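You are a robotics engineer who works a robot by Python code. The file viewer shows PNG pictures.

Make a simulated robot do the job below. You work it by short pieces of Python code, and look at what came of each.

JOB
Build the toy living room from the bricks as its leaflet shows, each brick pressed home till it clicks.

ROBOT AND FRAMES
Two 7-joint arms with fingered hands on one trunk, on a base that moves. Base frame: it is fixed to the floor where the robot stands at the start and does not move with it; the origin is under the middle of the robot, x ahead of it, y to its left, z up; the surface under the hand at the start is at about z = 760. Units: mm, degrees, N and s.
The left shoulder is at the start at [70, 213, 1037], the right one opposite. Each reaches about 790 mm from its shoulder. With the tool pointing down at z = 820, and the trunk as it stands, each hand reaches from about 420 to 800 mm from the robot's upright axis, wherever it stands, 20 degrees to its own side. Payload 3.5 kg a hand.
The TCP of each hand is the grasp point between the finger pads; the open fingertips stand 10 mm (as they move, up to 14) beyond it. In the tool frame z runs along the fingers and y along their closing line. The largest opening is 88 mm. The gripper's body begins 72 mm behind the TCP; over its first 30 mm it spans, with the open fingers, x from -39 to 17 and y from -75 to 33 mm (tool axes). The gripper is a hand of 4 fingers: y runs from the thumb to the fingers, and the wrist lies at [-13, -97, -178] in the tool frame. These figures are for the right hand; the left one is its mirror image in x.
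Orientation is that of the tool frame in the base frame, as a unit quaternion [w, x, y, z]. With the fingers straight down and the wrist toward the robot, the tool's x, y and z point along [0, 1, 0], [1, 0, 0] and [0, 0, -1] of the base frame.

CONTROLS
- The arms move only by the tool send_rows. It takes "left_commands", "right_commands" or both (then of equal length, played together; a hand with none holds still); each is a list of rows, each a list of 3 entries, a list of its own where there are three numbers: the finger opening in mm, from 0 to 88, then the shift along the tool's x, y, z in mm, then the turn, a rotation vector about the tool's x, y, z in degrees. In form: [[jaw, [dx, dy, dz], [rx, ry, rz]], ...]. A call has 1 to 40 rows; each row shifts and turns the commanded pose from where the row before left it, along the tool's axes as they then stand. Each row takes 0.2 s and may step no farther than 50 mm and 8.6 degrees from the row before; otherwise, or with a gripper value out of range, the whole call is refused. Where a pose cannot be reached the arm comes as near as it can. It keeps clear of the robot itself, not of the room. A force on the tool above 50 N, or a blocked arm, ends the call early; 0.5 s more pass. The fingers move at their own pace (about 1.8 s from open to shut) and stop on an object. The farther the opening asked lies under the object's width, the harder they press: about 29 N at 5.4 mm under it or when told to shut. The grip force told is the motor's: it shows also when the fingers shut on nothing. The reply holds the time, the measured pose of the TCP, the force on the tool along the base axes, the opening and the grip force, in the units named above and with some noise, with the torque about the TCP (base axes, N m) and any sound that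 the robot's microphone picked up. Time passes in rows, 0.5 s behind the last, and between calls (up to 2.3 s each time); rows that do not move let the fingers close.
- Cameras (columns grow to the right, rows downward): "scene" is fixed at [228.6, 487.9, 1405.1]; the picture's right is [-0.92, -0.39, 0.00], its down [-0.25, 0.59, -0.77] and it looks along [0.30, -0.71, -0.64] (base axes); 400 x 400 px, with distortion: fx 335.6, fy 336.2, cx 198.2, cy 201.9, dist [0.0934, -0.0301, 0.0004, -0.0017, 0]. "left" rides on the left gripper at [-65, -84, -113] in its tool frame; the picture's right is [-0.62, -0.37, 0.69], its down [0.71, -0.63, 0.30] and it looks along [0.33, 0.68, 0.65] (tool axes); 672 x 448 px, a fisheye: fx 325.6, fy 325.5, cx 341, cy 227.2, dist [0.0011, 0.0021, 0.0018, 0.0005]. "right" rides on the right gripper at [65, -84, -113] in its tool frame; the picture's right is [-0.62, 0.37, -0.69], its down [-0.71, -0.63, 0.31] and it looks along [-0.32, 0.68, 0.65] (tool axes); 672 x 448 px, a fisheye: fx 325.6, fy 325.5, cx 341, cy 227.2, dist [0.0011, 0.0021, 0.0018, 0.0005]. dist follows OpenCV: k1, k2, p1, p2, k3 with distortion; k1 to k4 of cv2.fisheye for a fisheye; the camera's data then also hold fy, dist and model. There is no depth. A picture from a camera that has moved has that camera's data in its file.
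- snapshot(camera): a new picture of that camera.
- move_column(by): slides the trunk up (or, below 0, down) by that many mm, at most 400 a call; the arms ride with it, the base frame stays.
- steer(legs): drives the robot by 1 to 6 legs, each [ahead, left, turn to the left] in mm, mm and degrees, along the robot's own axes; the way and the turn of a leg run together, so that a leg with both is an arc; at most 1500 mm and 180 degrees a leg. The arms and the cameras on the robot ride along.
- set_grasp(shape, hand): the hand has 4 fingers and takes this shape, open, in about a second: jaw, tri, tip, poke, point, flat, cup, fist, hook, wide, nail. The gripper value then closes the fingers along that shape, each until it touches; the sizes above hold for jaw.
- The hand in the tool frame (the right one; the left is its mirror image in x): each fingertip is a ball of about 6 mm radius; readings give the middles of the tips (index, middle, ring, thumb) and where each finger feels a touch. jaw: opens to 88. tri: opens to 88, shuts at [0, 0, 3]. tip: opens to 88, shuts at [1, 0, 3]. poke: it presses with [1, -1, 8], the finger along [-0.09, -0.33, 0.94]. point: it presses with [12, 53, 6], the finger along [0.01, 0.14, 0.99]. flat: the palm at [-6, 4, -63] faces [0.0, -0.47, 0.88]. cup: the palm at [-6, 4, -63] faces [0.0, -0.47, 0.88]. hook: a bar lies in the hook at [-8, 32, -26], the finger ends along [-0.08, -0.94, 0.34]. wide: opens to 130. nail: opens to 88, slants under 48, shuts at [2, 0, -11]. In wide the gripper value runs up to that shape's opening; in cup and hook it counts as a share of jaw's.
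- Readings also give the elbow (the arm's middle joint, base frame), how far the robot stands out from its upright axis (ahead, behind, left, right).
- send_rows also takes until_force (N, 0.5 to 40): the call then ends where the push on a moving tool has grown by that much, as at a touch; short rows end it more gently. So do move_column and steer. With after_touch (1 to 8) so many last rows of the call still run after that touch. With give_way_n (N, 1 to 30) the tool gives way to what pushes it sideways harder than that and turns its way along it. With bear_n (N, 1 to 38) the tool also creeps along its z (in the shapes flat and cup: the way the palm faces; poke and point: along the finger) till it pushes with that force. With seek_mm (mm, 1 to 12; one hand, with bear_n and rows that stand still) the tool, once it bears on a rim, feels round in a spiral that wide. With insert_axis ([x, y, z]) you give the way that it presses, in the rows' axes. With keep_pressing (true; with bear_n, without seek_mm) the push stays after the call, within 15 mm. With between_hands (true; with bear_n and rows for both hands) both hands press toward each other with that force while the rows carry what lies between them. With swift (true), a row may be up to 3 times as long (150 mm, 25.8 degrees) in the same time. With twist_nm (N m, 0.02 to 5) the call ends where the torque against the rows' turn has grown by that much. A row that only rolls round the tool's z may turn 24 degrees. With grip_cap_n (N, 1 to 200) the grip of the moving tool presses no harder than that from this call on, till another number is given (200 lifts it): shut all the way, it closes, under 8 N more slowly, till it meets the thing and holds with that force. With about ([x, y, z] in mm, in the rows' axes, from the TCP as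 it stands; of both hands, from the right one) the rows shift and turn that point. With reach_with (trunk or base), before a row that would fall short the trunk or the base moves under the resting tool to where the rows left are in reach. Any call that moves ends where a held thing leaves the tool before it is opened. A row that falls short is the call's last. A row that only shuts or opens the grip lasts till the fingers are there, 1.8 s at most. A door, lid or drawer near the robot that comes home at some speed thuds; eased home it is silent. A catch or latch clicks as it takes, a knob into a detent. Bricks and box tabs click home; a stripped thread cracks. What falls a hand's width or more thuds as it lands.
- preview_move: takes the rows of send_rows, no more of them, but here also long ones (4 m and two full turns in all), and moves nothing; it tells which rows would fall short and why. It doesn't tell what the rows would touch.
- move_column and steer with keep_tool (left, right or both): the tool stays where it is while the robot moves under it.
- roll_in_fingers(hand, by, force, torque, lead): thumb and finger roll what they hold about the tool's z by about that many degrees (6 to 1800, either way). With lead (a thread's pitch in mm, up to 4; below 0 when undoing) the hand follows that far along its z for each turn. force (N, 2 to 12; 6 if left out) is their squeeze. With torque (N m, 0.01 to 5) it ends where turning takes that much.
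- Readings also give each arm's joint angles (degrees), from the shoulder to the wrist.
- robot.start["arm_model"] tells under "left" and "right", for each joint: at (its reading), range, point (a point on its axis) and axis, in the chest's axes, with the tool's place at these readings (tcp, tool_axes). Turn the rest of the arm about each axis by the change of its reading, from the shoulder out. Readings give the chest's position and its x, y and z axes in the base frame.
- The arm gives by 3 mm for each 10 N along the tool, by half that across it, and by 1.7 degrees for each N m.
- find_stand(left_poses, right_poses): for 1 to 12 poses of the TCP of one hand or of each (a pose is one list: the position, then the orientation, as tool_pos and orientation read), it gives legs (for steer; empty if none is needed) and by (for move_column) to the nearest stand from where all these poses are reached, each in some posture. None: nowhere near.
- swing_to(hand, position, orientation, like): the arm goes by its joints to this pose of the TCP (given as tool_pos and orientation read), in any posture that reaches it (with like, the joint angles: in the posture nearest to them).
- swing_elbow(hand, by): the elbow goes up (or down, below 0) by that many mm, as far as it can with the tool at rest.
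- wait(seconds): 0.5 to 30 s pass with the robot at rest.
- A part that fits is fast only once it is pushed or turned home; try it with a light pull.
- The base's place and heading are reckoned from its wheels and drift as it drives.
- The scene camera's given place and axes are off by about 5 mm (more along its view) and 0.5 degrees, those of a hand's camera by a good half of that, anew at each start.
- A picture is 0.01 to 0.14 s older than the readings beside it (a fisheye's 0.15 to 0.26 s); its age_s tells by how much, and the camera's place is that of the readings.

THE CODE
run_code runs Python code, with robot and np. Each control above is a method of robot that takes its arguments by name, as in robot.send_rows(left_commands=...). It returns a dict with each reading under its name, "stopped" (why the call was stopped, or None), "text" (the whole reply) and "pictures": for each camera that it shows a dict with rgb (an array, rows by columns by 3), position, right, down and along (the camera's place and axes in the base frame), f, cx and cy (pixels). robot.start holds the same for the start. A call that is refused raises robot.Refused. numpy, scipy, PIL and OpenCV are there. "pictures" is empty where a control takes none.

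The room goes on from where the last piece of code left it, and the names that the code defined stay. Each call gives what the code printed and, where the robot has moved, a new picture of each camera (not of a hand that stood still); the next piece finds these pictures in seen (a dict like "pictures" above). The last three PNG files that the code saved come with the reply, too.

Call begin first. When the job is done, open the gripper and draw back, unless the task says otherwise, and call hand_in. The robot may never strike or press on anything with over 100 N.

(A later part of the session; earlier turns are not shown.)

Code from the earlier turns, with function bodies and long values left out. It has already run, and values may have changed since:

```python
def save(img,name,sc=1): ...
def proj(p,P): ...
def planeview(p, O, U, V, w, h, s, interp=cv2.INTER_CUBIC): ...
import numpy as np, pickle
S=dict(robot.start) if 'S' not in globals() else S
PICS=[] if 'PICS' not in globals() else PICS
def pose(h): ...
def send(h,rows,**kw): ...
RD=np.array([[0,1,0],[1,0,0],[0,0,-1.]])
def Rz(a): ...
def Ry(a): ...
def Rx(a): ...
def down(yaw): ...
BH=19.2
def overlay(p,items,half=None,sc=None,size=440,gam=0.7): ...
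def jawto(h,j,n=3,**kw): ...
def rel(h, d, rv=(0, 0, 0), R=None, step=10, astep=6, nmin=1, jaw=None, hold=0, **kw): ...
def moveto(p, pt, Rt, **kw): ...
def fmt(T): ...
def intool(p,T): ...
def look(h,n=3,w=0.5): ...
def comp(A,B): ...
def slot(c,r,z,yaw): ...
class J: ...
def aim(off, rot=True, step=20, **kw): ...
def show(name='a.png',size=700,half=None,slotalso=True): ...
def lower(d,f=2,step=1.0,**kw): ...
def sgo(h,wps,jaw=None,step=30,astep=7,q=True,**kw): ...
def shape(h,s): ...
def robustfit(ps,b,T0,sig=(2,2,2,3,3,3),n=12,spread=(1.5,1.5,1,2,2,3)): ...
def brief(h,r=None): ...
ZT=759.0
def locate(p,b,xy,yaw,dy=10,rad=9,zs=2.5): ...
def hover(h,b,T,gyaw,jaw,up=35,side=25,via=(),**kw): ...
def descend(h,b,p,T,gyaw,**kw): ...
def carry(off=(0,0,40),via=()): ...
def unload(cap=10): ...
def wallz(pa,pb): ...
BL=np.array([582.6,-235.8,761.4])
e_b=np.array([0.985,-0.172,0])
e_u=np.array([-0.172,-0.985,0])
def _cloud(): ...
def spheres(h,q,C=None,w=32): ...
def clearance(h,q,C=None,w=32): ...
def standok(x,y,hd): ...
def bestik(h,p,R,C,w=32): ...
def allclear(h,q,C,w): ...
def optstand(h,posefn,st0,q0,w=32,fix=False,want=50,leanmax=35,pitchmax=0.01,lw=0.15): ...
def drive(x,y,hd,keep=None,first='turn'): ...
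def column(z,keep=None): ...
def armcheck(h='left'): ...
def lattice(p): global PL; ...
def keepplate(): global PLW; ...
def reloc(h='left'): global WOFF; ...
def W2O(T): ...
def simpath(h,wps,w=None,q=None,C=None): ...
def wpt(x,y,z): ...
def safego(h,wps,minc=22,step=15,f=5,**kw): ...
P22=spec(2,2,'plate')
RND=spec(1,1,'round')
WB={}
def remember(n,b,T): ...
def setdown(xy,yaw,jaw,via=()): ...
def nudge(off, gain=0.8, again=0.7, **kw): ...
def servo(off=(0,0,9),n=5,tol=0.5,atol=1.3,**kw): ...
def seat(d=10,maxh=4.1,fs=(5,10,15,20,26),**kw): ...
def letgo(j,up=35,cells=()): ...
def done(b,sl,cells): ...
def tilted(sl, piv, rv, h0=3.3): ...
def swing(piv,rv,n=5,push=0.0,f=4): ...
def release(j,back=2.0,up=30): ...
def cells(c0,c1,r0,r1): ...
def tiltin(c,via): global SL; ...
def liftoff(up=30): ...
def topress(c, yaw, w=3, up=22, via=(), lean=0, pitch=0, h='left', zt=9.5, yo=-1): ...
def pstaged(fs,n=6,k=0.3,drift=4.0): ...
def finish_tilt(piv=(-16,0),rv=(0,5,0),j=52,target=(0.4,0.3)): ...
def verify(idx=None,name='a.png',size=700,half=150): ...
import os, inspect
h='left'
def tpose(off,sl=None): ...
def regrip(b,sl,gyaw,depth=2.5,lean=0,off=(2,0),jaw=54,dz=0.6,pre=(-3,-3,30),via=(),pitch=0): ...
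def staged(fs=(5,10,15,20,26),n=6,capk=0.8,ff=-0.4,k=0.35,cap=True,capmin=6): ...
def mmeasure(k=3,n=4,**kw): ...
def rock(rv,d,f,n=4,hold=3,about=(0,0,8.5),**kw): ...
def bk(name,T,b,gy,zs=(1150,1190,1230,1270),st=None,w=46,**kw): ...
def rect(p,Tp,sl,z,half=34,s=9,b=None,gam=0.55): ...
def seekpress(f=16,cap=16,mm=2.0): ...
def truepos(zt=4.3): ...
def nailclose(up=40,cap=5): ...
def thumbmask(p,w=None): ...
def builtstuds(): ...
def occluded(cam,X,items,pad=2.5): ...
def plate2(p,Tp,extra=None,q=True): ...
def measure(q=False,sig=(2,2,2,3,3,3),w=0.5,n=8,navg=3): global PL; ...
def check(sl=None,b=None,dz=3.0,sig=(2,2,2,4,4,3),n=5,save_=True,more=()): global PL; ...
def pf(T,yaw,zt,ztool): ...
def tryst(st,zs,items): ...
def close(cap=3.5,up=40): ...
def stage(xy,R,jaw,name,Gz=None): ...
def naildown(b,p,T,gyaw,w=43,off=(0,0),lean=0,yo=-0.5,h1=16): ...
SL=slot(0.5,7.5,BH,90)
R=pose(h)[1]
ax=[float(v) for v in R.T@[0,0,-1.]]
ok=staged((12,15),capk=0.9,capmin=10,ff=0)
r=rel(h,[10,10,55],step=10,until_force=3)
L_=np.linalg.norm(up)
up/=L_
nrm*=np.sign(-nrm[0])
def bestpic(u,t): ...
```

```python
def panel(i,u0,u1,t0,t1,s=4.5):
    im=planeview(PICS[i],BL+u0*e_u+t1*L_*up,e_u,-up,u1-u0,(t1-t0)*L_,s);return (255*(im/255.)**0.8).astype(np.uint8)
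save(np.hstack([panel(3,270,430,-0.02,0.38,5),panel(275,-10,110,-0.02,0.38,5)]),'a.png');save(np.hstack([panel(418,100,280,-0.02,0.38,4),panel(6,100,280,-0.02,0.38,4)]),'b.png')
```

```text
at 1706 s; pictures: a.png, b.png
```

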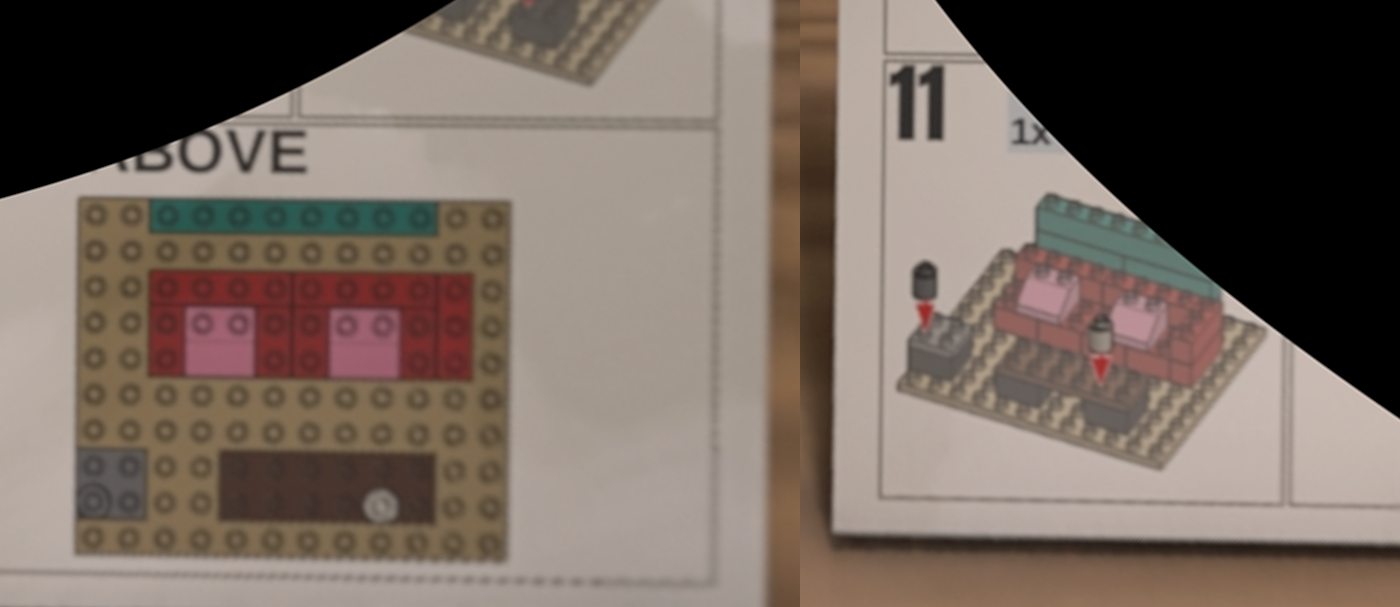

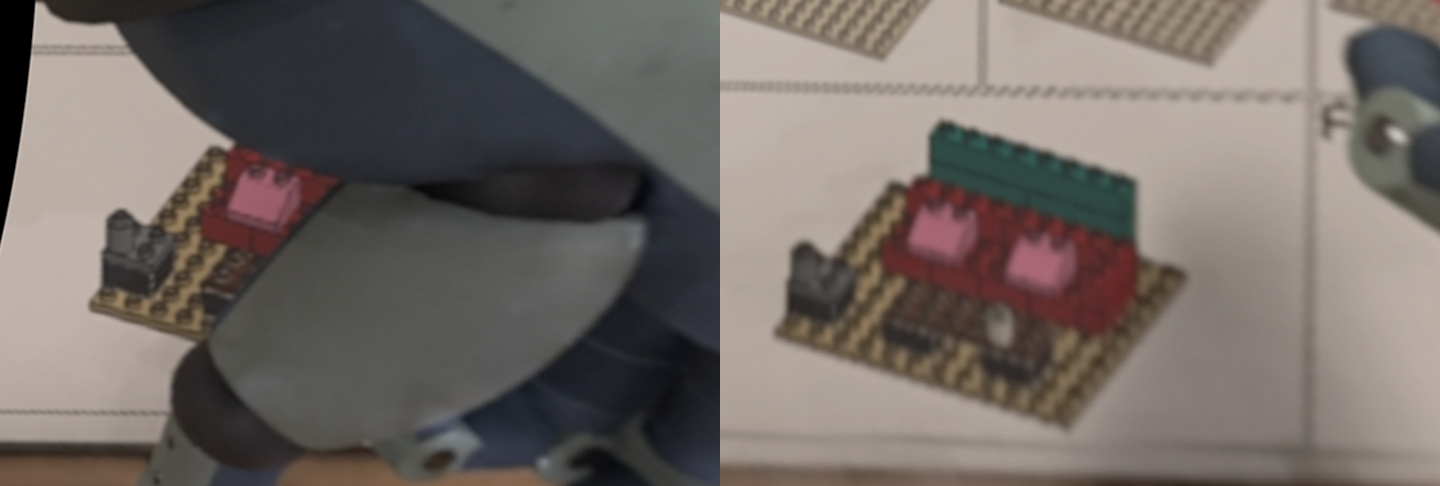

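```python
sgo(h,[(np.array([570,15,880.]),down(-15))]);shape(h,'tri');jawto(h,32,4,grip_cap_n=4)
b,T=WB['gr'];T=W2O(T);T=(T[0],np.eye(3))
p=hover(h,b,T,-20,32,up=45,side=10,via=[(np.array([760,0,880.]),down(-20))],depth=4.5);armcheck()
T=locate(p,b,T[0][:2],0,0,9)
descend(h,b,p,T,-20,depth=4.3,off=(0.4,-1.2));print(J.G[0]);save(overlay(J.p,[(b,J.Tb)],size=500,half=70),'b.png')
```

```text
left [87.6, 56.5, 44.9, 72.1, 8.6, 0.1, -70.0] leaf cam 189 wall palm 137 low palm 105
found [796.92 -15.28 755.72] yaw 0.00 tilt [-0. -0.] c 0.90 [1] [41] med 0.24 s 32
above [797.3  -13.53 755.39] yaw 0.00 tilt [-0. -0.] [1] s 22
down [796.43 -14.15 757.42] yaw 0.00 tilt [ 0. -0.] [1] s 24 G [-0.61 -3.2  16.26]
[-0.61 -3.2  16.26]
at 1717 s; pictures: scene, left, b.png
```

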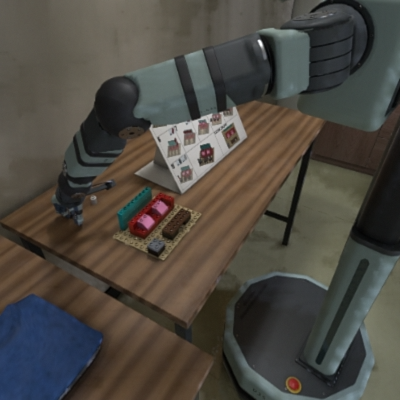

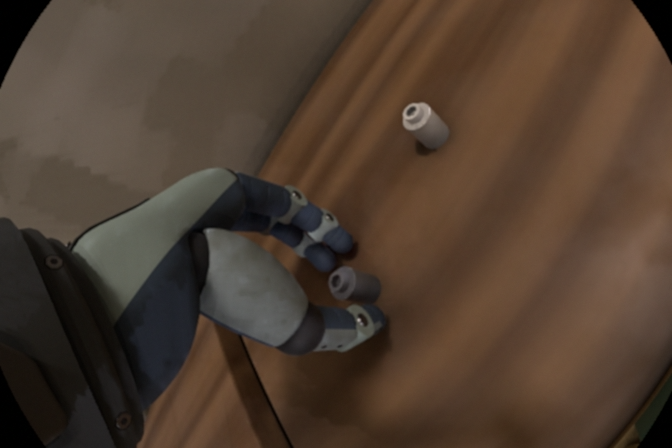

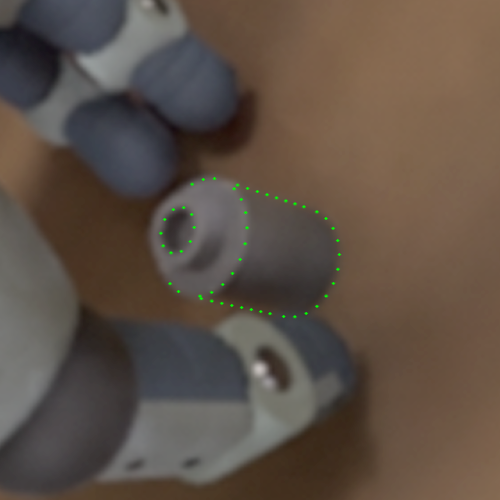

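```python
def recentre(b,gyaw,depth,lean=0,want=(0.3,-1.2,3.0)):
    for it in range(2):
        p=look(h);T0=J.Tb;d=T0[0]+[0,0,10]-p['position'];T0=(T0[0]+d/d[2]*(ZT-0.3-T0[0][2]),T0[1])
        T,I=robustfit([p],b,T0,sig=(3,3,0.05,0.01,0.01,0.01),n=3);J.Tb=T;J.G=intool(p,T);J.p=p;print(fmt(T),'G',J.G[0],'s %.0f'%I['s'])
        R=down(gyaw)@Ry(lean);pt=T[0]+[0,0,b['H']-depth]-R@np.array(want)
        if it==0: moveto(p,pt,R,step=2,until_force=3)
recentre(b,-20,4.3)
close(4,45)
```

```text
[795.14 -14.6  758.7 ] yaw 0.00 tilt [ 0. -0.] G [-1.47 -4.27 15.07] s 25
[794.83 -14.95 758.7 ] yaw 0.00 tilt [ 0. -0.] G [-0.07 -1.91 16.55] s 27
left t 1721.2 pos [796.5, -15.6, 776.6] F [0.5, 0.5, 1.0] w 6.3 g 3.2 touch [[-4.3, 5.0, 3.0], [5.4, 5.1, 3.2], None, [0.2, -9.0, 3.3]] 
left t 1723.9 pos [795.4, -16.1, 821.3] F [-0.1, -0.7, 0.5] w 8.0 g 3.9 touch [[-4.8, 4.1, 4.3], [4.7, 4.5, 4.2], None, [0.7, -8.8, 3.0]] 
held G [ 0.59 -0.85 16.56] [794.39 -14.56 804.04] yaw 0.03 tilt [ 2.   -0.59] [1] s 20
at 1724 s; pictures: scene, left, a.png
```

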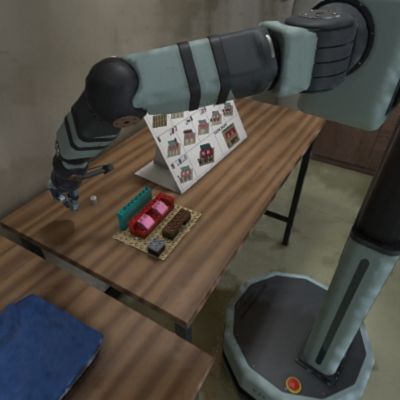

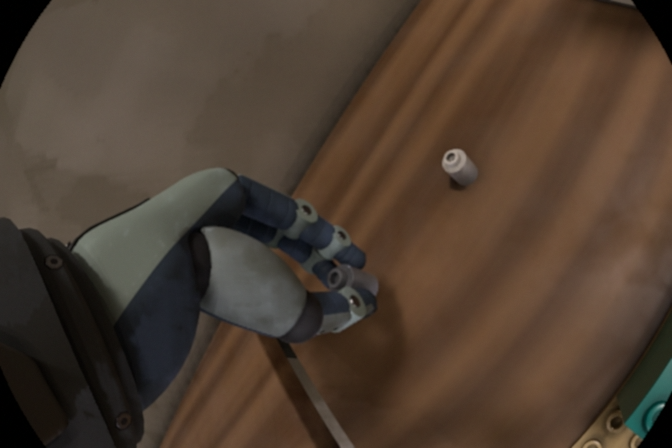

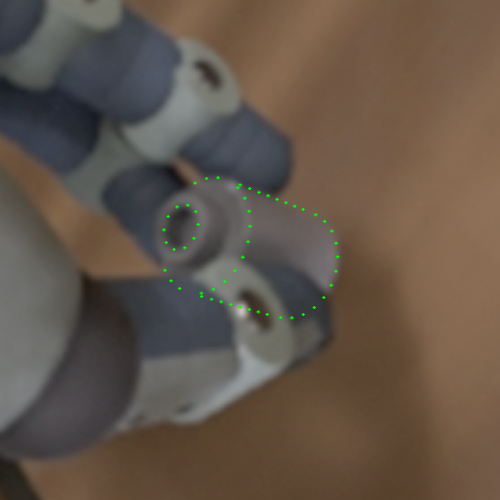

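```python
SL=slot(0,8,BH+6.4,15);J.sl=SL;J.occ=[];SG=(0.7,0.7,0.3,2,2,0.01)
J.G=(np.array([0.3,-1.2,16.6]),RD.T@Rz(20))
via=[(np.array([760,0,885.]),down(-20)),(np.array([560,10,880.]),down(-12))]
pt,Rt=tpose((0,0,30));simpath(h,via+[(pt,Rt),tpose((0,0,0))])
carry((0,0,30),via=via);measure(sig=SG);aim((0,0,15),rot=False,step=6,until_force=3);measure(sig=SG,n=4);show(size=600,half=100)
```

```text
0 [101.0, 70.0, 46.0, 90.0, 20.0, 6.0, -76.0] e 0 leaf cam 191 wall palm 157 low palm 135
1 [100.0, 110.0, 45.0, 131.0, 22.0, 32.0, -91.0] e 0 leaf fing 253 wall palm 376 low palm 161
2 [101.0, 108.0, 28.0, 129.0, 4.0, 34.0, -100.0] e 0 leaf fing 247 wall palm 400 low palm 120
3 [110.0, 101.0, 10.0, 124.0, -8.0, 33.0, -101.0] e 0 leaf fing 241 wall palm 400 low palm 90
err [-1.34  0.23 29.51] [1.48 0.94 0.11] | G [ 0.41 -1.14 16.56] [ 1.58  0.69 20.  ] ns [1] [21] med 0.21 s 17 np 78
err [ 1.41  1.23 15.12] [ 1.65 -1.41  0.12] | G [ 0.73 -0.69 16.55] [ 1.55 -1.67 20.03] ns [1] [22] med 0.16 s 18 np 77
at 1730 s; pictures: scene, left, a.png
```

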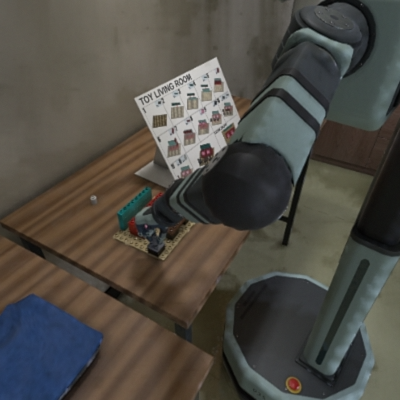

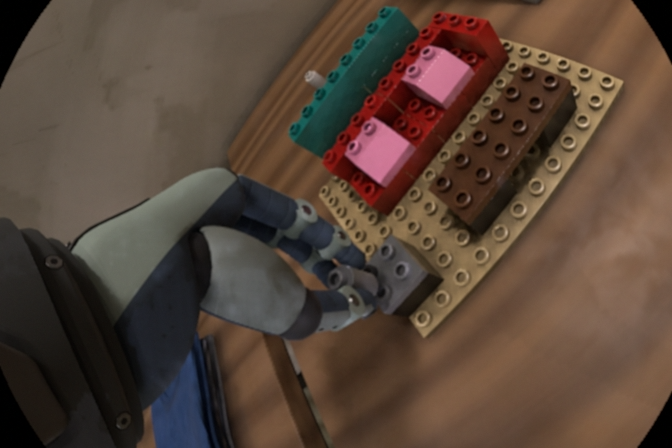

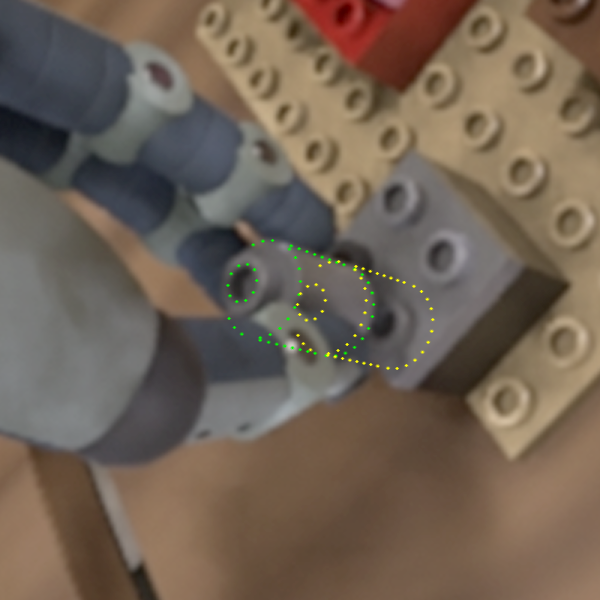

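```python
G0=(np.array([0.5,-1.0,16.55]),RD.T@Rx(1.2)@Ry(-0.3)@Rz(20));ST=(0.15,0.15,0.05,0.3,0.3,0.01)
def fixmeasure():
    J.G=G0;measure(sig=ST,n=1)
def toslot(off):
    r=rel(h,J.Tp[1]@(np.array(off)-J.e[0]),step=3,until_force=2.5);fixmeasure();return r
fixmeasure();toslot((0,0,7.5))
if np.abs(J.e[0][:2]).max()>0.5: toslot((0,0,6))
r=lower(6,1.5);fixmeasure();show(size=600,half=100)
```

```text
err [ 1.05  1.07 15.13] [ 1.17 -0.39  0.09] | G [ 0.56 -0.99 16.55] [ 1.17 -0.62 20.  ] ns [1] [21] med 0.26 s 16 np 78
err [ 0.51 -0.51  7.33] [ 1.13 -0.37  0.08] | G [ 0.57 -0.98 16.55] [ 1.14 -0.59 20.  ] ns [1] [21] med 0.24 s 16 np 72
err [ 0.24 -0.27  5.91] [ 1.15 -0.41  0.08] | G [ 0.58 -0.96 16.54] [ 1.16 -0.59 20.  ] ns [1] [21] med 0.20 s 16 np 71
left t 1734.4 pos [536.1, 5.9, 810.8] F [0.2, 0.5, 0.7] w 5.8 g 3.8 touch [[-4.7, 4.6, 4.7], [4.8, 6.6, 3.5], None, [0.2, -7.9, 3.1]] STOP stopped in row 5 (left hand): the force 
err [ 0.17 -0.31  2.7 ] [ 1.39 -0.24  0.08] | G [ 0.61 -1.   16.54] [ 1.38 -0.47 20.  ] ns [1] [18] med 0.40 s 11 np 71
at 1735 s; pictures: scene, left, a.png
```

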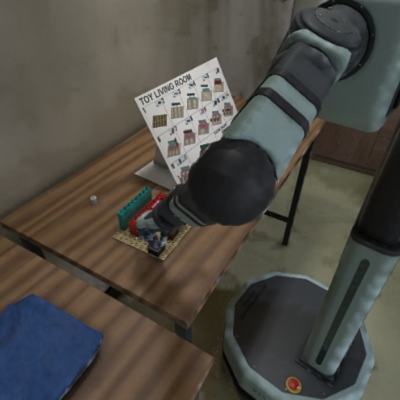

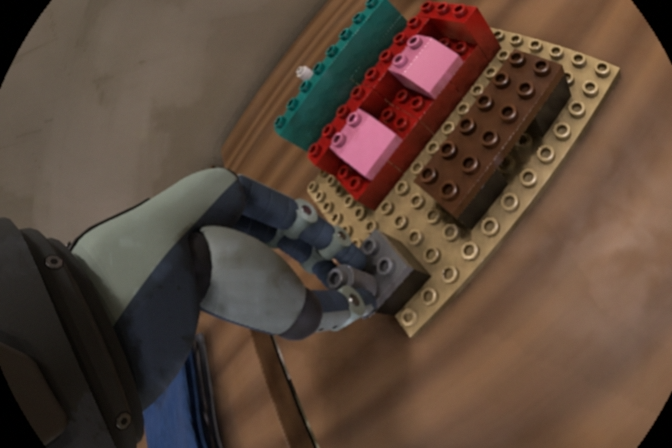

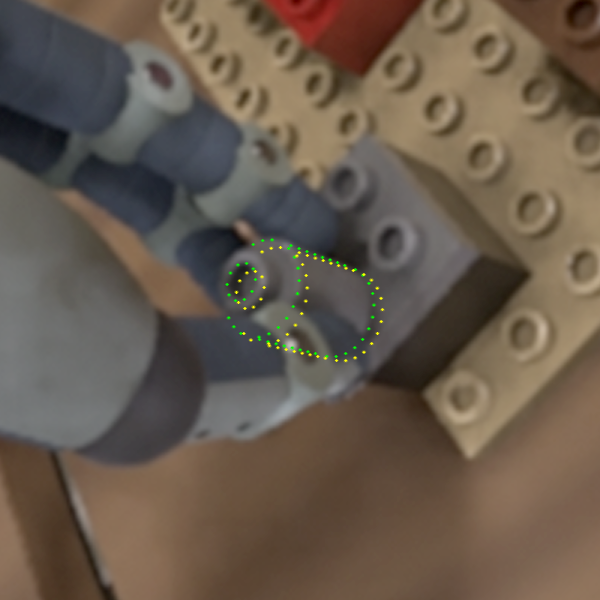

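```python
ok=staged((3,5,7.5),capk=1.0,capmin=6,ff=0,k=0.2);print(ok);fixmeasure();show(size=600,half=100)
```

```text
left t 1736.3 pos [535.8, 5.9, 809.8] F [-0.7, 0.1, 3.6] w 7.8 g 6.2 touch [[-4.9, 5.6, 3.1], [5.1, 5.0, 2.5], None, [-0.6, -8.1, 1.5]] 
left t 1738.0 pos [537.2, 4.8, 807.1] F [0.0, 1.4, 3.2] w 7.9 g 6.0 touch [[-5.7, 4.7, 2.9], [5.0, 6.4, 3.8], None, [-0.8, -7.5, 2.8]] 
left t 1739.3 pos [536.5, 4.8, 806.8] F [-1.2, 0.6, 7.8] w 6.7 g 7.4 touch [[-5.5, 5.6, 3.7], [5.6, 5.7, 4.3], None, [0.6, -8.8, 3.0]] 
False
err [ 0.54 -0.22 -1.34] [ 1.15 -0.41  0.08] | G [ 0.74 -1.07 16.54] [ 1.18 -0.46 20.  ] ns [0] [16] med 0.52 s 5 np 64
at 1740 s; pictures: scene, left, a.png
```

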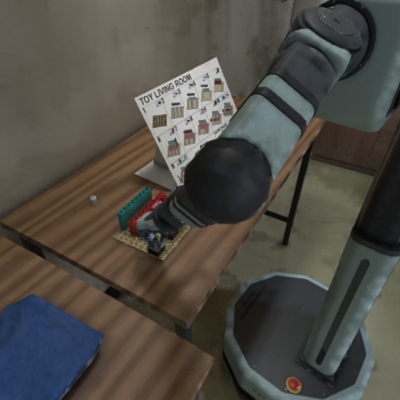

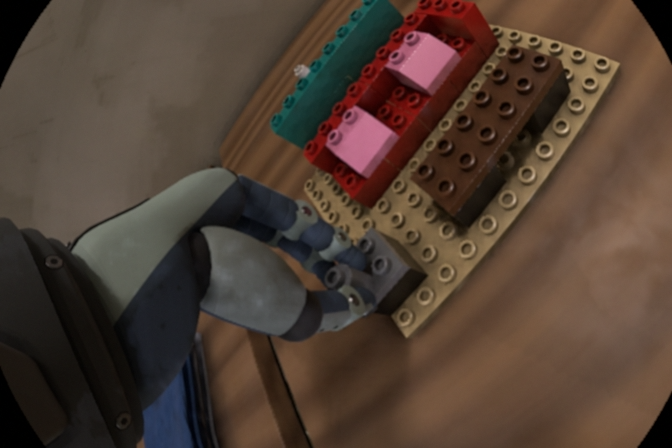

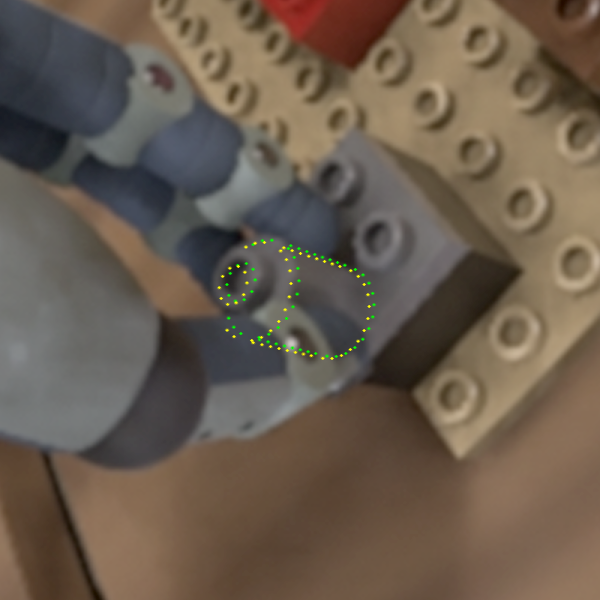

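```python
J.G=intool(J.p,comp(J.Tp,(SL[0]+[0,0,0.5],SL[1])));measure(sig=(0.3,0.3,2,3,3,0.01),n=5)
ok=staged((10,13),capk=0.9,capmin=8,ff=0,k=0.3);print(ok);measure(sig=(0.3,0.3,2,3,3,0.01),n=5);show(size=600,half=70);print(S['left_fingertips'])
```

```text
err [-0.51  0.09  0.09] [2.63 3.22 0.01] | G [ 0.93 -2.12 15.09] [ 2.97  3.04 19.91] ns [1] [20] med 0.24 s 15 np 63
left t 1741.8 pos [536.8, 6.0, 804.7] F [-0.9, 3.1, 9.5] w 7.2 g 8.6 touch [[-5.3, 4.0, 3.8], [5.5, 6.9, 2.2], None, [0.2, -8.4, 3.3]] 
  >> t=1743.2 heard: click
left t 1743.2 pos [535.6, 4.3, 804.0] F [-2.8, 0.7, 12.0] w 8.3 g 11.7 touch [[-5.9, 5.1, 3.4], [6.2, 5.6, 3.3], None, [-0.2, -8.7, 2.5]] 
True
err [-0.35  0.09  0.56] [ 0.9  -0.46  0.06] | G [ 1.2  -1.61 12.54] [ 0.98 -0.19 19.95] ns [1] [20] med 0.16 s 16 np 61
[[-7.0, 7.1, 2.3], [8.4, 7.4, 3.1], [21.4, -4.1, -54.5], [-1.2, -12.3, 1.5]]
at 1744 s; pictures: scene, a.png
```

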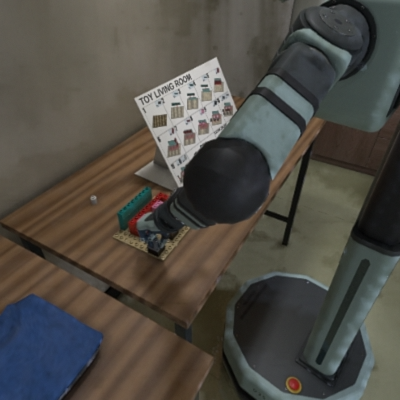

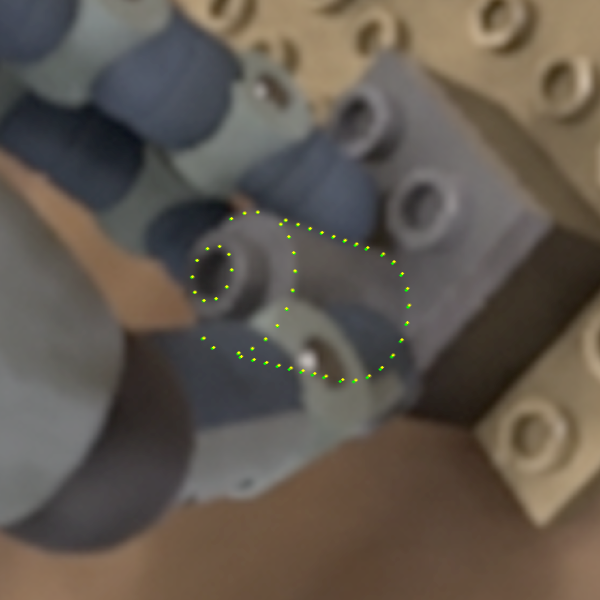

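```python
unload(5);r=jawto(h,20,2);brief(h,r);r=rel(h,[0,0,16],step=2,until_force=3);brief(h,r);r=rel(h,[10,20,45],step=10,until_force=3)
e=check(dz=0,sig=(1.5,1.5,0.5,4,4,0.01));done(RND,SL,[]);del WB['gr']
b,T=WB['wr'];T=W2O(T);T=(T[0],np.eye(3))
p=hover(h,b,T,-25,32,up=45,side=10,via=[(np.array([570,10,885.]),down(-20)),(np.array([760,-70,885.]),down(-25))],depth=4.5);armcheck()
T=locate(p,b,T[0][:2],0,0,9,zs=0.3);save(overlay(p,[(b,T)],size=400,half=70),'b.png')
```

```text
left t 1745.4 pos [537.1, 5.9, 805.6] F [-0.2, -1.2, 1.4] w 7.4 g 4.9 touch [[-5.3, 5.2, 3.7], [3.3, 5.8, 3.3], None, [-1.5, -7.9, 2.7]] 
left t 1747.0 pos [536.5, 6.6, 806.3] F [0.0, 0.0, 0.2] w 21.3 g 0.2 touch None 
left t 1749.0 pos [535.8, 6.3, 821.4] F [-0.3, 0.5, 0.5] w 21.0 g 0.2 touch None 
check [ 0.21 -0.1   0.04] [-0.22 -0.87  0.  ] [1] s 23 np 83 PL [583.34 -87.67 770.14  -5.59]
left [85.3, 48.7, 50.9, 73.0, 12.9, 4.4, -70.1] leaf cam 113 wall palm 119 low palm 103
found [ 801.79 -101.71  758.79] yaw -0.00 tilt [-0. -0.] c 0.82 [1] [41] med 0.31 s 31
at 1756 s; pictures: scene, left, a.png, b.png
```

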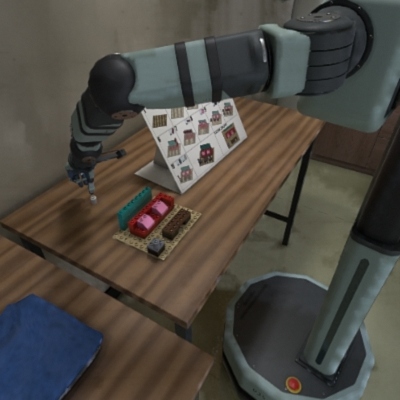

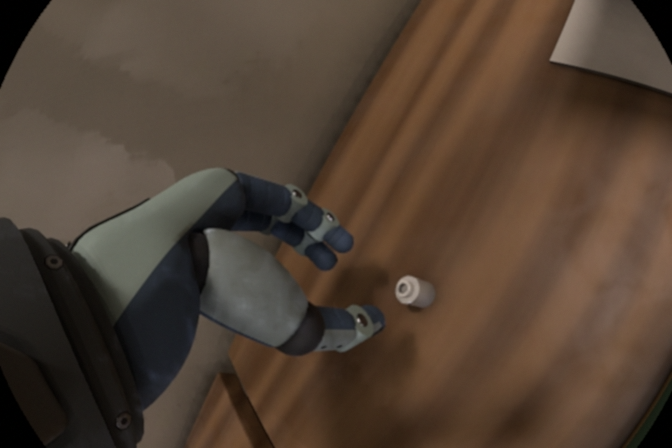

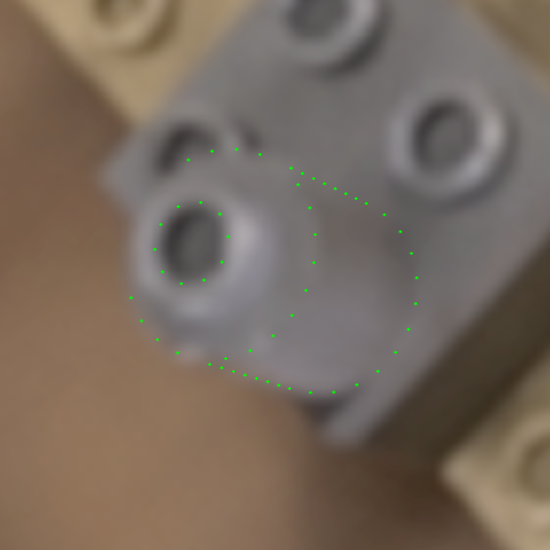

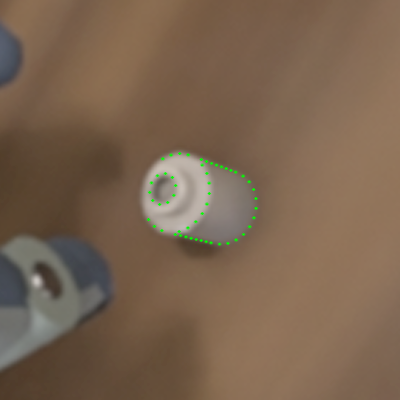

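```python
R=down(-25);pt=T[0]+[0,0,BH-3.2]-R@np.array([0.3,-1.2,3.0])
moveto(p,pt+[0,0,22],R,step=10,until_force=3);p=look(h);T,I=robustfit([p],b,T,sig=(3,3,0.05,0.01,0.01,0.01),n=3);print(fmt(T))
pt=T[0]+[0,0,BH-3.2]-R@np.array([0.3,-1.2,3.0]);r=moveto(p,pt,R,step=5,until_force=3);brief(h,r);J.b=b;J.Tb=T
recentre(b,-25,3.0)
close(4,45)
```

```text
[ 801.2  -100.74  758.78] yaw -0.00 tilt [-0. -0.]
left t 1759.2 pos [802.7, -101.3, 776.0] F [-0.8, 0.1, 0.0] w 31.9 g 0.0 touch None 
[ 802.35 -101.14  758.69] yaw -0.00 tilt [ 0. -0.] G [-1.05 -1.36 17.86] s 29
[801.94 -99.97 758.7 ] yaw -0.00 tilt [ 0. -0.] G [ 0.88 -0.6  20.38] s 28
left t 1763.5 pos [801.4, -101.1, 779.1] F [-0.2, 1.1, 1.3] w 8.7 g 4.1 touch [[-3.5, 6.7, 3.0], [5.2, 7.6, 4.0], None, [0.2, -7.2, 3.2]] 
left t 1766.3 pos [801.6, -103.6, 823.9] F [0.5, 0.5, -0.4] w 7.4 g 4.3 touch [[-3.8, 6.8, 3.1], [4.9, 7.2, 4.2], None, [0.5, -6.7, 2.9]] 
held G [ 0.96  0.47 20.49] [ 802.93 -102.    803.85] yaw -0.06 tilt [1.16 0.26] [1] s 22
at 1767 s; pictures: scene, left, a.png
```

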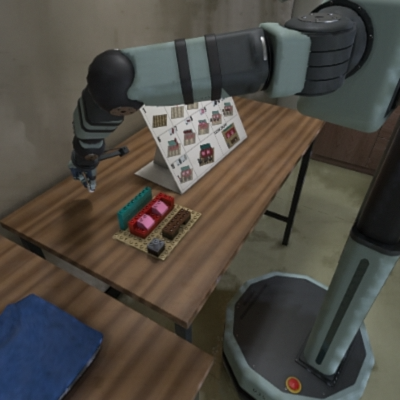

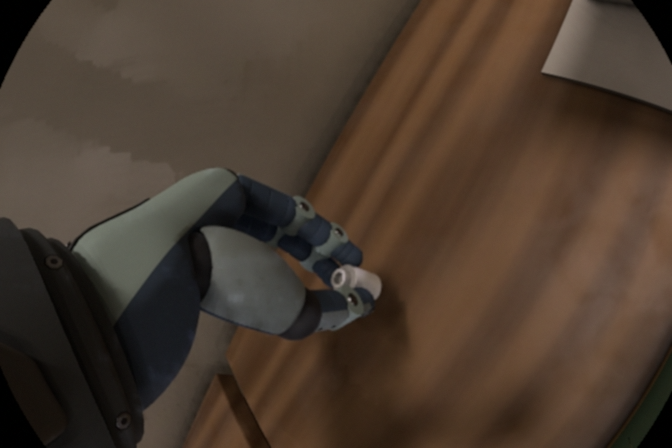

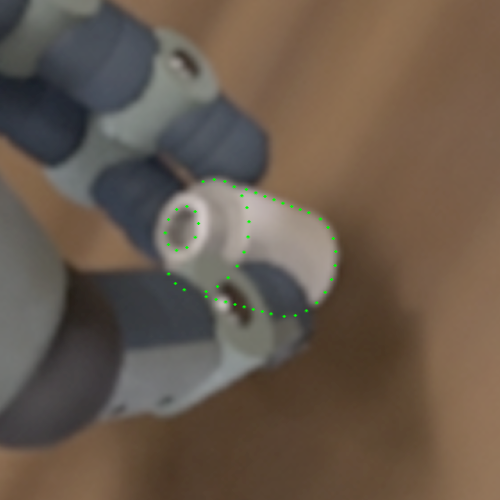

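```python
SL=slot(8,8,BH+6.4,-40);J.sl=SL;J.occ=[]
J.G=(np.array([0.7,0.2,20.2]),RD.T@Rx(0.8)@Rz(25))
via=[(np.array([760,-85,885.]),down(-30)),(np.array([560,-100,885.]),down(-65))]
pt,Rt=tpose((0,0,30));simpath(h,via+[(pt,Rt),tpose((0,0,0))])
carry((0,0,30),via=via);measure(sig=SG);aim((0,0,15),rot=False,step=6,until_force=3);mmeasure(2,sig=SG);show(size=600,half=130);brief(h)
```

```text
0 [100.0, 61.0, 47.0, 93.0, 20.0, 7.0, -75.0] e 0 leaf cam 121 wall palm 144 low palm 136
1 [107.0, 87.0, 41.0, 126.0, 27.0, 5.0, -113.0] e 0 leaf palm 125 wall palm 289 low palm 166
2 [96.0, 80.0, 37.0, 125.0, 13.0, 8.0, -119.0] e 0 leaf fing 121 wall palm 400 low palm 122
3 [89.0, 74.0, 36.0, 121.0, 5.0, 7.0, -121.0] e 0 leaf fing 110 wall palm 400 low palm 92
err [ 0.93  0.36 29.8 ] [1.15 1.86 0.32] | G [ 0.09  0.31 20.14] [-0.05  1.44 25.01] ns [1] [22] med 0.09 s 21 np 40
err [ 0.46 -0.4  14.92] [1.16 2.37 0.44] | G [ 0.25  0.2  20.11] [-0.5   1.82 25.  ] ns [0] [21] med 0.09 s 18 np 38
err [ 0.67 -0.57 14.9 ] [0.17 0.54 0.38] | G [ 0.38  0.39 20.19] [ 0.35 -0.07 24.99] ns [1] [20] med 0.12 s 19 np 38
MEAN [ 0.57 -0.48 14.91  0.66  1.46  0.41]
left t 1772.9 pos [522.4, -120.4, 824.8] F [0.2, 0.2, -1.0] w 8.9 g 3.8 touch [[-4.7, 6.7, 3.3], [5.2, 6.0, 3.3], None, [-0.6, -6.7, 2.8]]
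at 1773 s; pictures: scene, left, a.png
```

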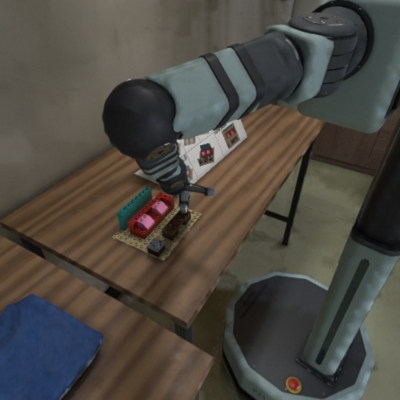

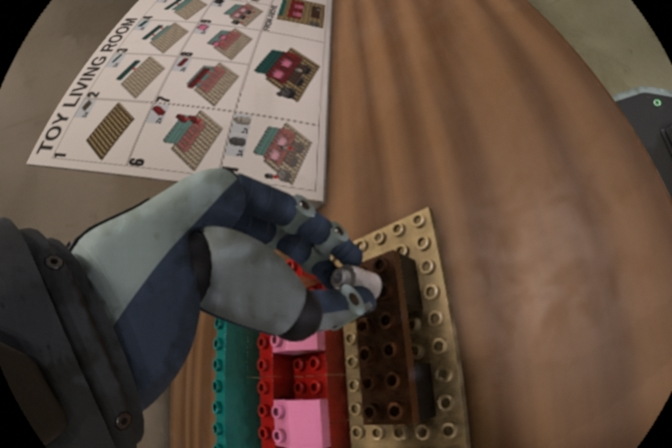

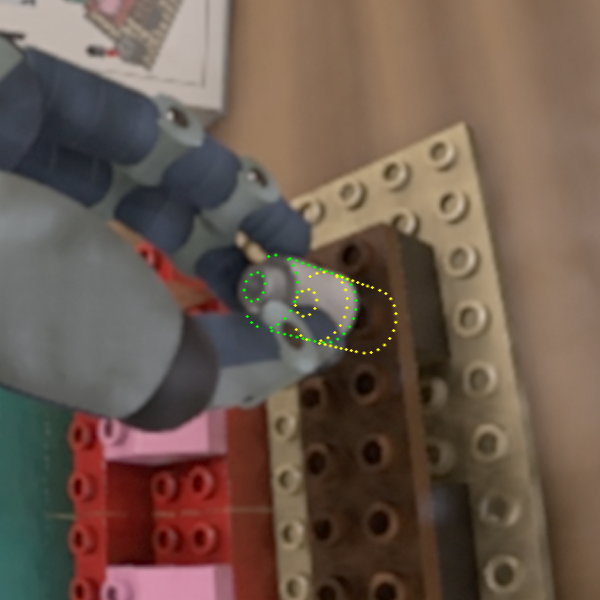

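```python
G0=(np.array([0.3,0.3,20.15]),RD.T@Ry(0.5)@Rz(25))
fixmeasure();toslot((0,0,7.5))
if np.abs(J.e[0][:2]).max()>0.5: toslot((0,0,6))
r=lower(6,1.5);fixmeasure();show(size=600,half=100)
```

```text
err [ 0.56 -0.49 14.94] [0.42 1.04 0.39] | G [ 0.33  0.3  20.15] [ 0.11  0.44 25.  ] ns [1] [22] med 0.12 s 19 np 38
err [-0.33  0.24  7.89] [0.24 1.06 0.35] | G [ 0.41  0.31 20.15] [-0.01  0.37 25.  ] ns [1] [23] med 0.18 s 19 np 37
left t 1776.7 pos [521.0, -120.9, 814.9] F [0.6, -0.3, 1.1] w 7.5 g 4.0 touch [[-5.5, 7.2, 2.7], [4.8, 5.6, 4.4], None, [-0.1, -6.5, 2.7]] STOP stopped in row 6 (left hand): the force 
err [-0.24 -0.01  3.88] [0.37 0.99 0.42] | G [ 0.39  0.37 20.14] [ 0.06  0.36 25.  ] ns [1] [22] med 0.18 s 19 np 37
at 1777 s; pictures: scene, left, a.png
```

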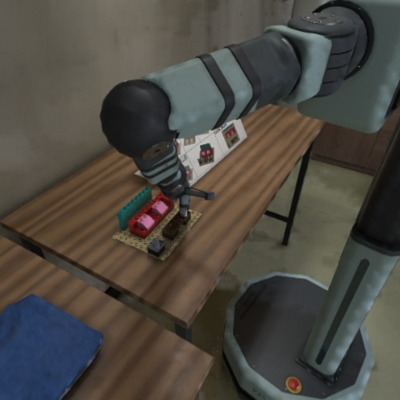

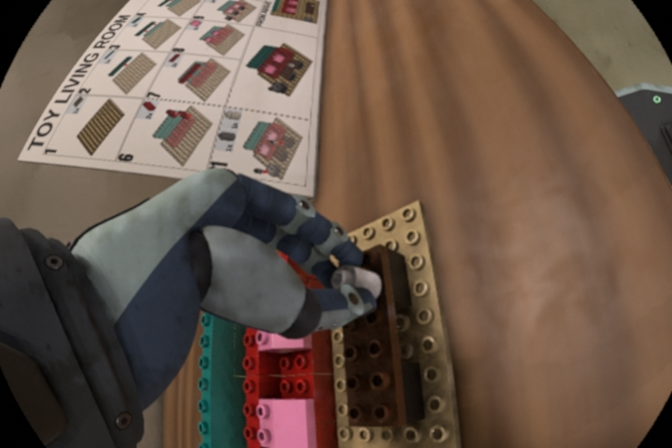

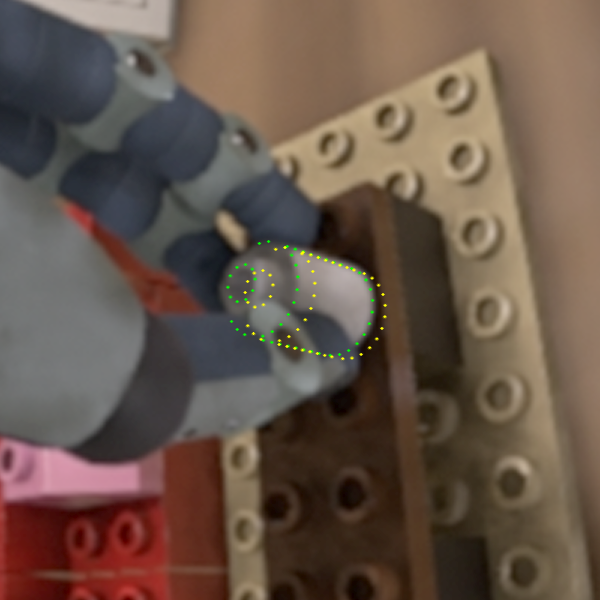

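```python
ok=staged((3,5),capk=1.0,capmin=6,ff=0,k=0.2);print(ok)
measure(sig=(0.3,0.3,2,3,3,0.01),n=5)
if not ok and J.e[0][2]<2.6:
    ok=staged((8,11,14),capk=0.95,capmin=8,ff=0,k=0.3);print(ok);measure(sig=(0.3,0.3,2,3,3,0.01),n=5)
show(size=600,half=70)
```

```text
left t 1778.6 pos [521.5, -121.2, 813.1] F [-0.4, -0.6, 2.9] w 8.6 g 6.0 touch [[-4.7, 7.0, 2.6], [4.5, 6.0, 3.7], None, [0.0, -6.7, 2.6]] 
left t 1780.0 pos [521.5, -121.5, 812.6] F [-0.9, 0.6, 5.7] w 8.7 g 6.1 touch [[-4.9, 6.5, 3.2], [3.9, 7.0, 5.3], None, [0.4, -8.0, 2.9]] 
False
err [ 0.13 -0.57  2.54] [-0.73 -1.94  0.31] | G [ 0.8   0.97 19.89] [ 1.8  -2.14 24.97] ns [1] [20] med 0.10 s 22 np 36
left t 1781.9 pos [521.1, -121.1, 812.6] F [-1.5, 1.5, 7.3] w 8.8 g 8.1 touch [[-5.3, 6.1, 3.3], [4.8, 5.5, 4.6], None, [0.2, -8.5, 3.5]] 
left t 1783.3 pos [522.0, -120.7, 812.6] F [-0.2, 2.0, 9.3] w 8.5 g 9.9 touch [[-5.3, 5.4, 2.4], [4.4, 7.0, 5.9], None, [0.7, -8.3, 3.2]] 
left t 1784.7 pos [521.3, -119.7, 810.3] F [-1.8, 3.1, 13.2] w 7.3 g 13.4 touch [[-5.6, 5.7, 3.4], [5.0, 5.8, 7.5], None, [-0.6, -6.5, 1.7]] 
False
err [ 0.3  -0.77  2.65] [-1.56 -3.45  0.06] | G [ 0.73  1.45 18.18] [ 2.4  -3.36 24.96] ns [1] [21] med 0.07 s 20 np 34
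at 1785 s; pictures: scene, left, a.png
```

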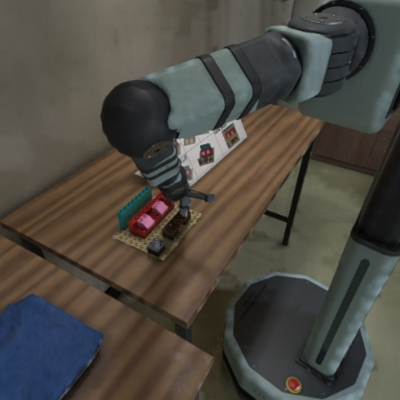

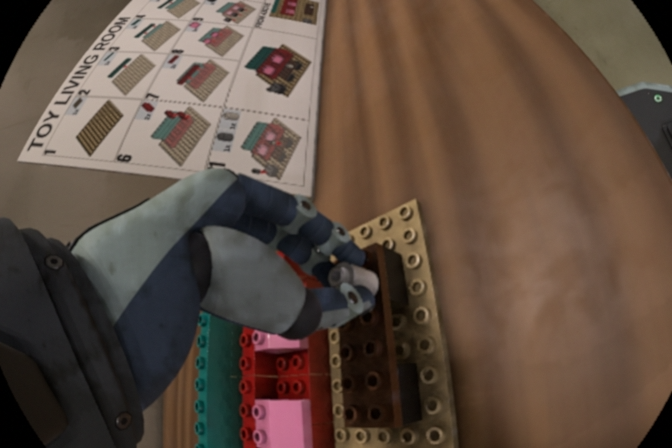

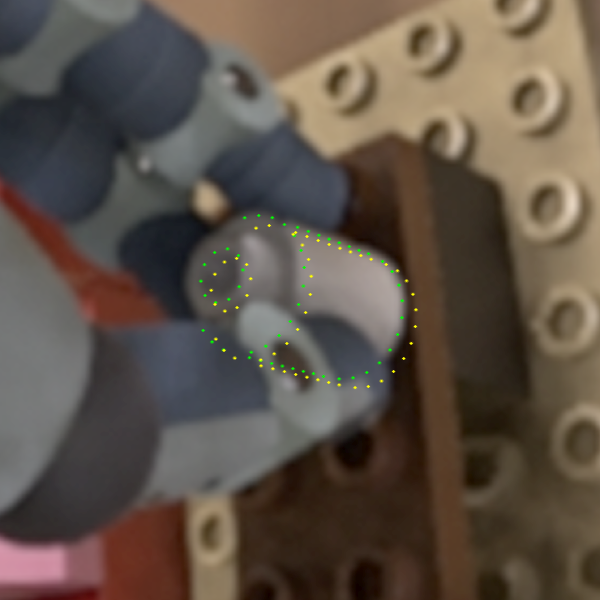

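```python
unload(6);measure(sig=(0.5,0.5,2,3,3,0.01),n=5)
r=rel(h,[0,0,3.5],step=0.7,until_force=3);brief(h,r);mmeasure(2,sig=(0.7,0.7,1,3,3,0.01),n=5);show(size=600,half=70)
```

```text
left t 1787.0 pos [520.9, -119.8, 812.5] F [0.2, -1.2, 1.5] w 8.5 g 6.2 touch [[-5.2, 7.0, 3.0], [4.9, 6.8, 6.2], None, [0.2, -6.8, 2.3]] 
err [-0.1 -0.1  3.4] [-1.39 -1.88  0.12] | G [ 0.37  1.44 18.6 ] [ 1.21 -2.55 24.99] ns [1] [23] med 0.13 s 22 np 36
left t 1788.8 pos [521.5, -119.4, 815.0] F [0.2, 0.2, 0.0] w 8.5 g 6.1 touch [[-4.7, 7.3, 3.6], [5.0, 5.8, 4.0], None, [-0.5, -7.3, 1.6]] 
plate lost, wide search
err [-0.16 -0.03  6.02] [-1.45 -1.36  0.11] | G [ 0.33  1.46 18.84] [ 0.78 -2.26 25.  ] ns [1] [22] med 0.11 s 21 np 36
err [ 0.04 -0.19  5.6 ] [-1.9  -2.42  0.1 ] | G [ 0.47  1.71 19.19] [ 1.37 -3.28 24.98] ns [1] [20] med 0.09 s 21 np 36
MEAN [-0.06 -0.11  5.81 -1.68 -1.89  0.11]
at 1790 s; pictures: scene, left, a.png
```

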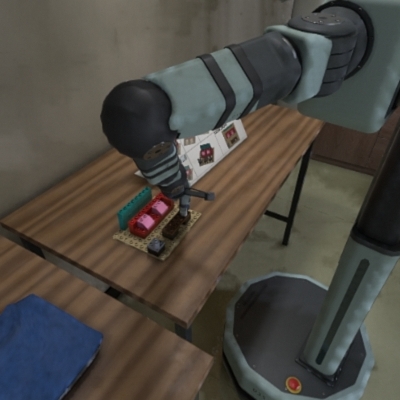

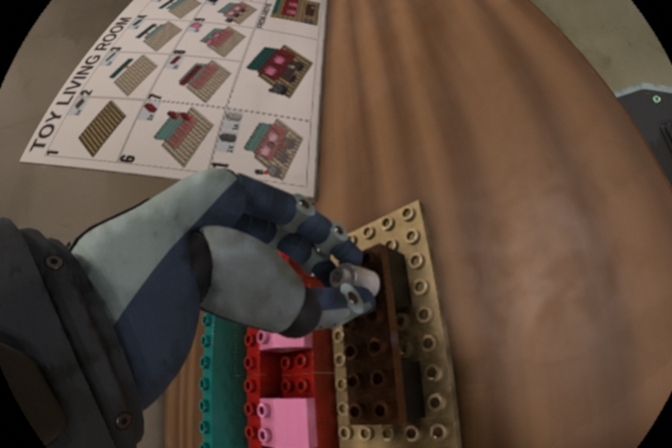

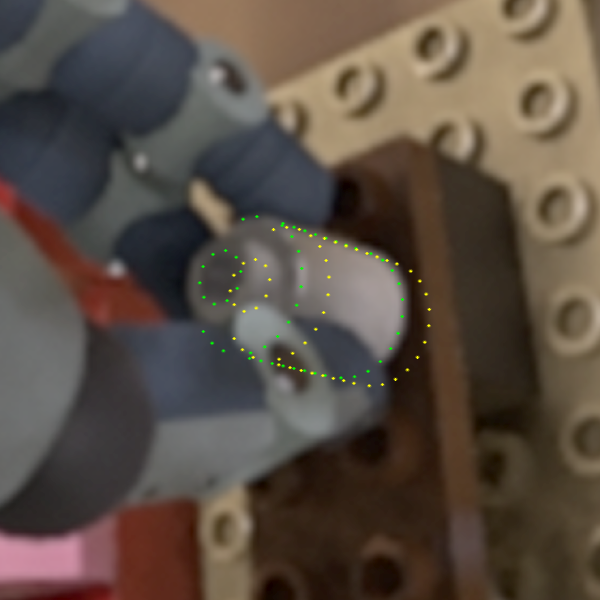

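```python
r=nudge((0.75,-0.5,5.2),1,0.8);mmeasure(2,sig=(0.5,0.5,0.5,2,2,0.01),n=4)
r=lower(5,1.5);mmeasure(1,sig=(0.5,0.5,0.5,2,2,0.01),n=4)
ok=seekpress(13,12,1.5);print(ok);measure(sig=(0.5,0.5,2,3,3,0.01),n=5);show(size=600,half=70)
```

```text
err [1.06 0.15 5.87] [-1.1  -0.42  0.07] | G [ 0.39  1.63 19.04] [ 0.57 -3.39 24.97] ns [1] [23] med 0.08 s 21 np 37
err [1.24 0.   5.83] [-1.   -0.68  0.09] | G [ 0.43  1.67 19.08] [ 0.82 -3.45 24.97] ns [1] [22] med 0.06 s 22 np 37
MEAN [ 1.15  0.08  5.85 -1.05 -0.55  0.08]
left t 1793.0 pos [522.7, -120.2, 812.5] F [0.5, -0.1, -0.9] w 7.4 g 6.2 touch [[-5.1, 7.5, 3.0], [4.9, 5.3, 4.7], None, [0.2, -7.0, 3.3]] STOP stopped in row 5 (left hand): the force 
err [ 1.19 -0.67  2.3 ] [-1.06 -1.92  0.22] | G [ 0.56  1.69 19.18] [ 1.77 -4.18 24.95] ns [1] [19] med 0.07 s 22 np 37
MEAN [ 1.19 -0.67  2.3  -1.06 -1.92  0.22]
  >> t=1801.3 the left tool went since the first touch: [-0.6, 0.3, -1.2]
  >> t=1801.3 heard: click
  >> t=1801.3 stopped in row 6 (left hand): it sank and bears again, or is held from two sides; the commanded pose is now the measured one
left t 1801.3 pos [522.3, -121.4, 807.3] F [-0.6, 1.4, 4.4] w 8.5 g 12.0 touch [[-4.8, 7.0, 3.0], [3.7, 5.3, 7.8], None, [0.1, -8.7, 3.6]] STOP stopped in row 6 (left hand): it sank an
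True
err [ 2.   -1.22 -1.98] [-1.43 -2.35  0.17] | G [ 0.63  1.41 18.64] [ 2.16 -3.47 24.95] ns [1] [19] med 0.08 s 21 np 34
at 1802 s; pictures: scene, left, a.png
```

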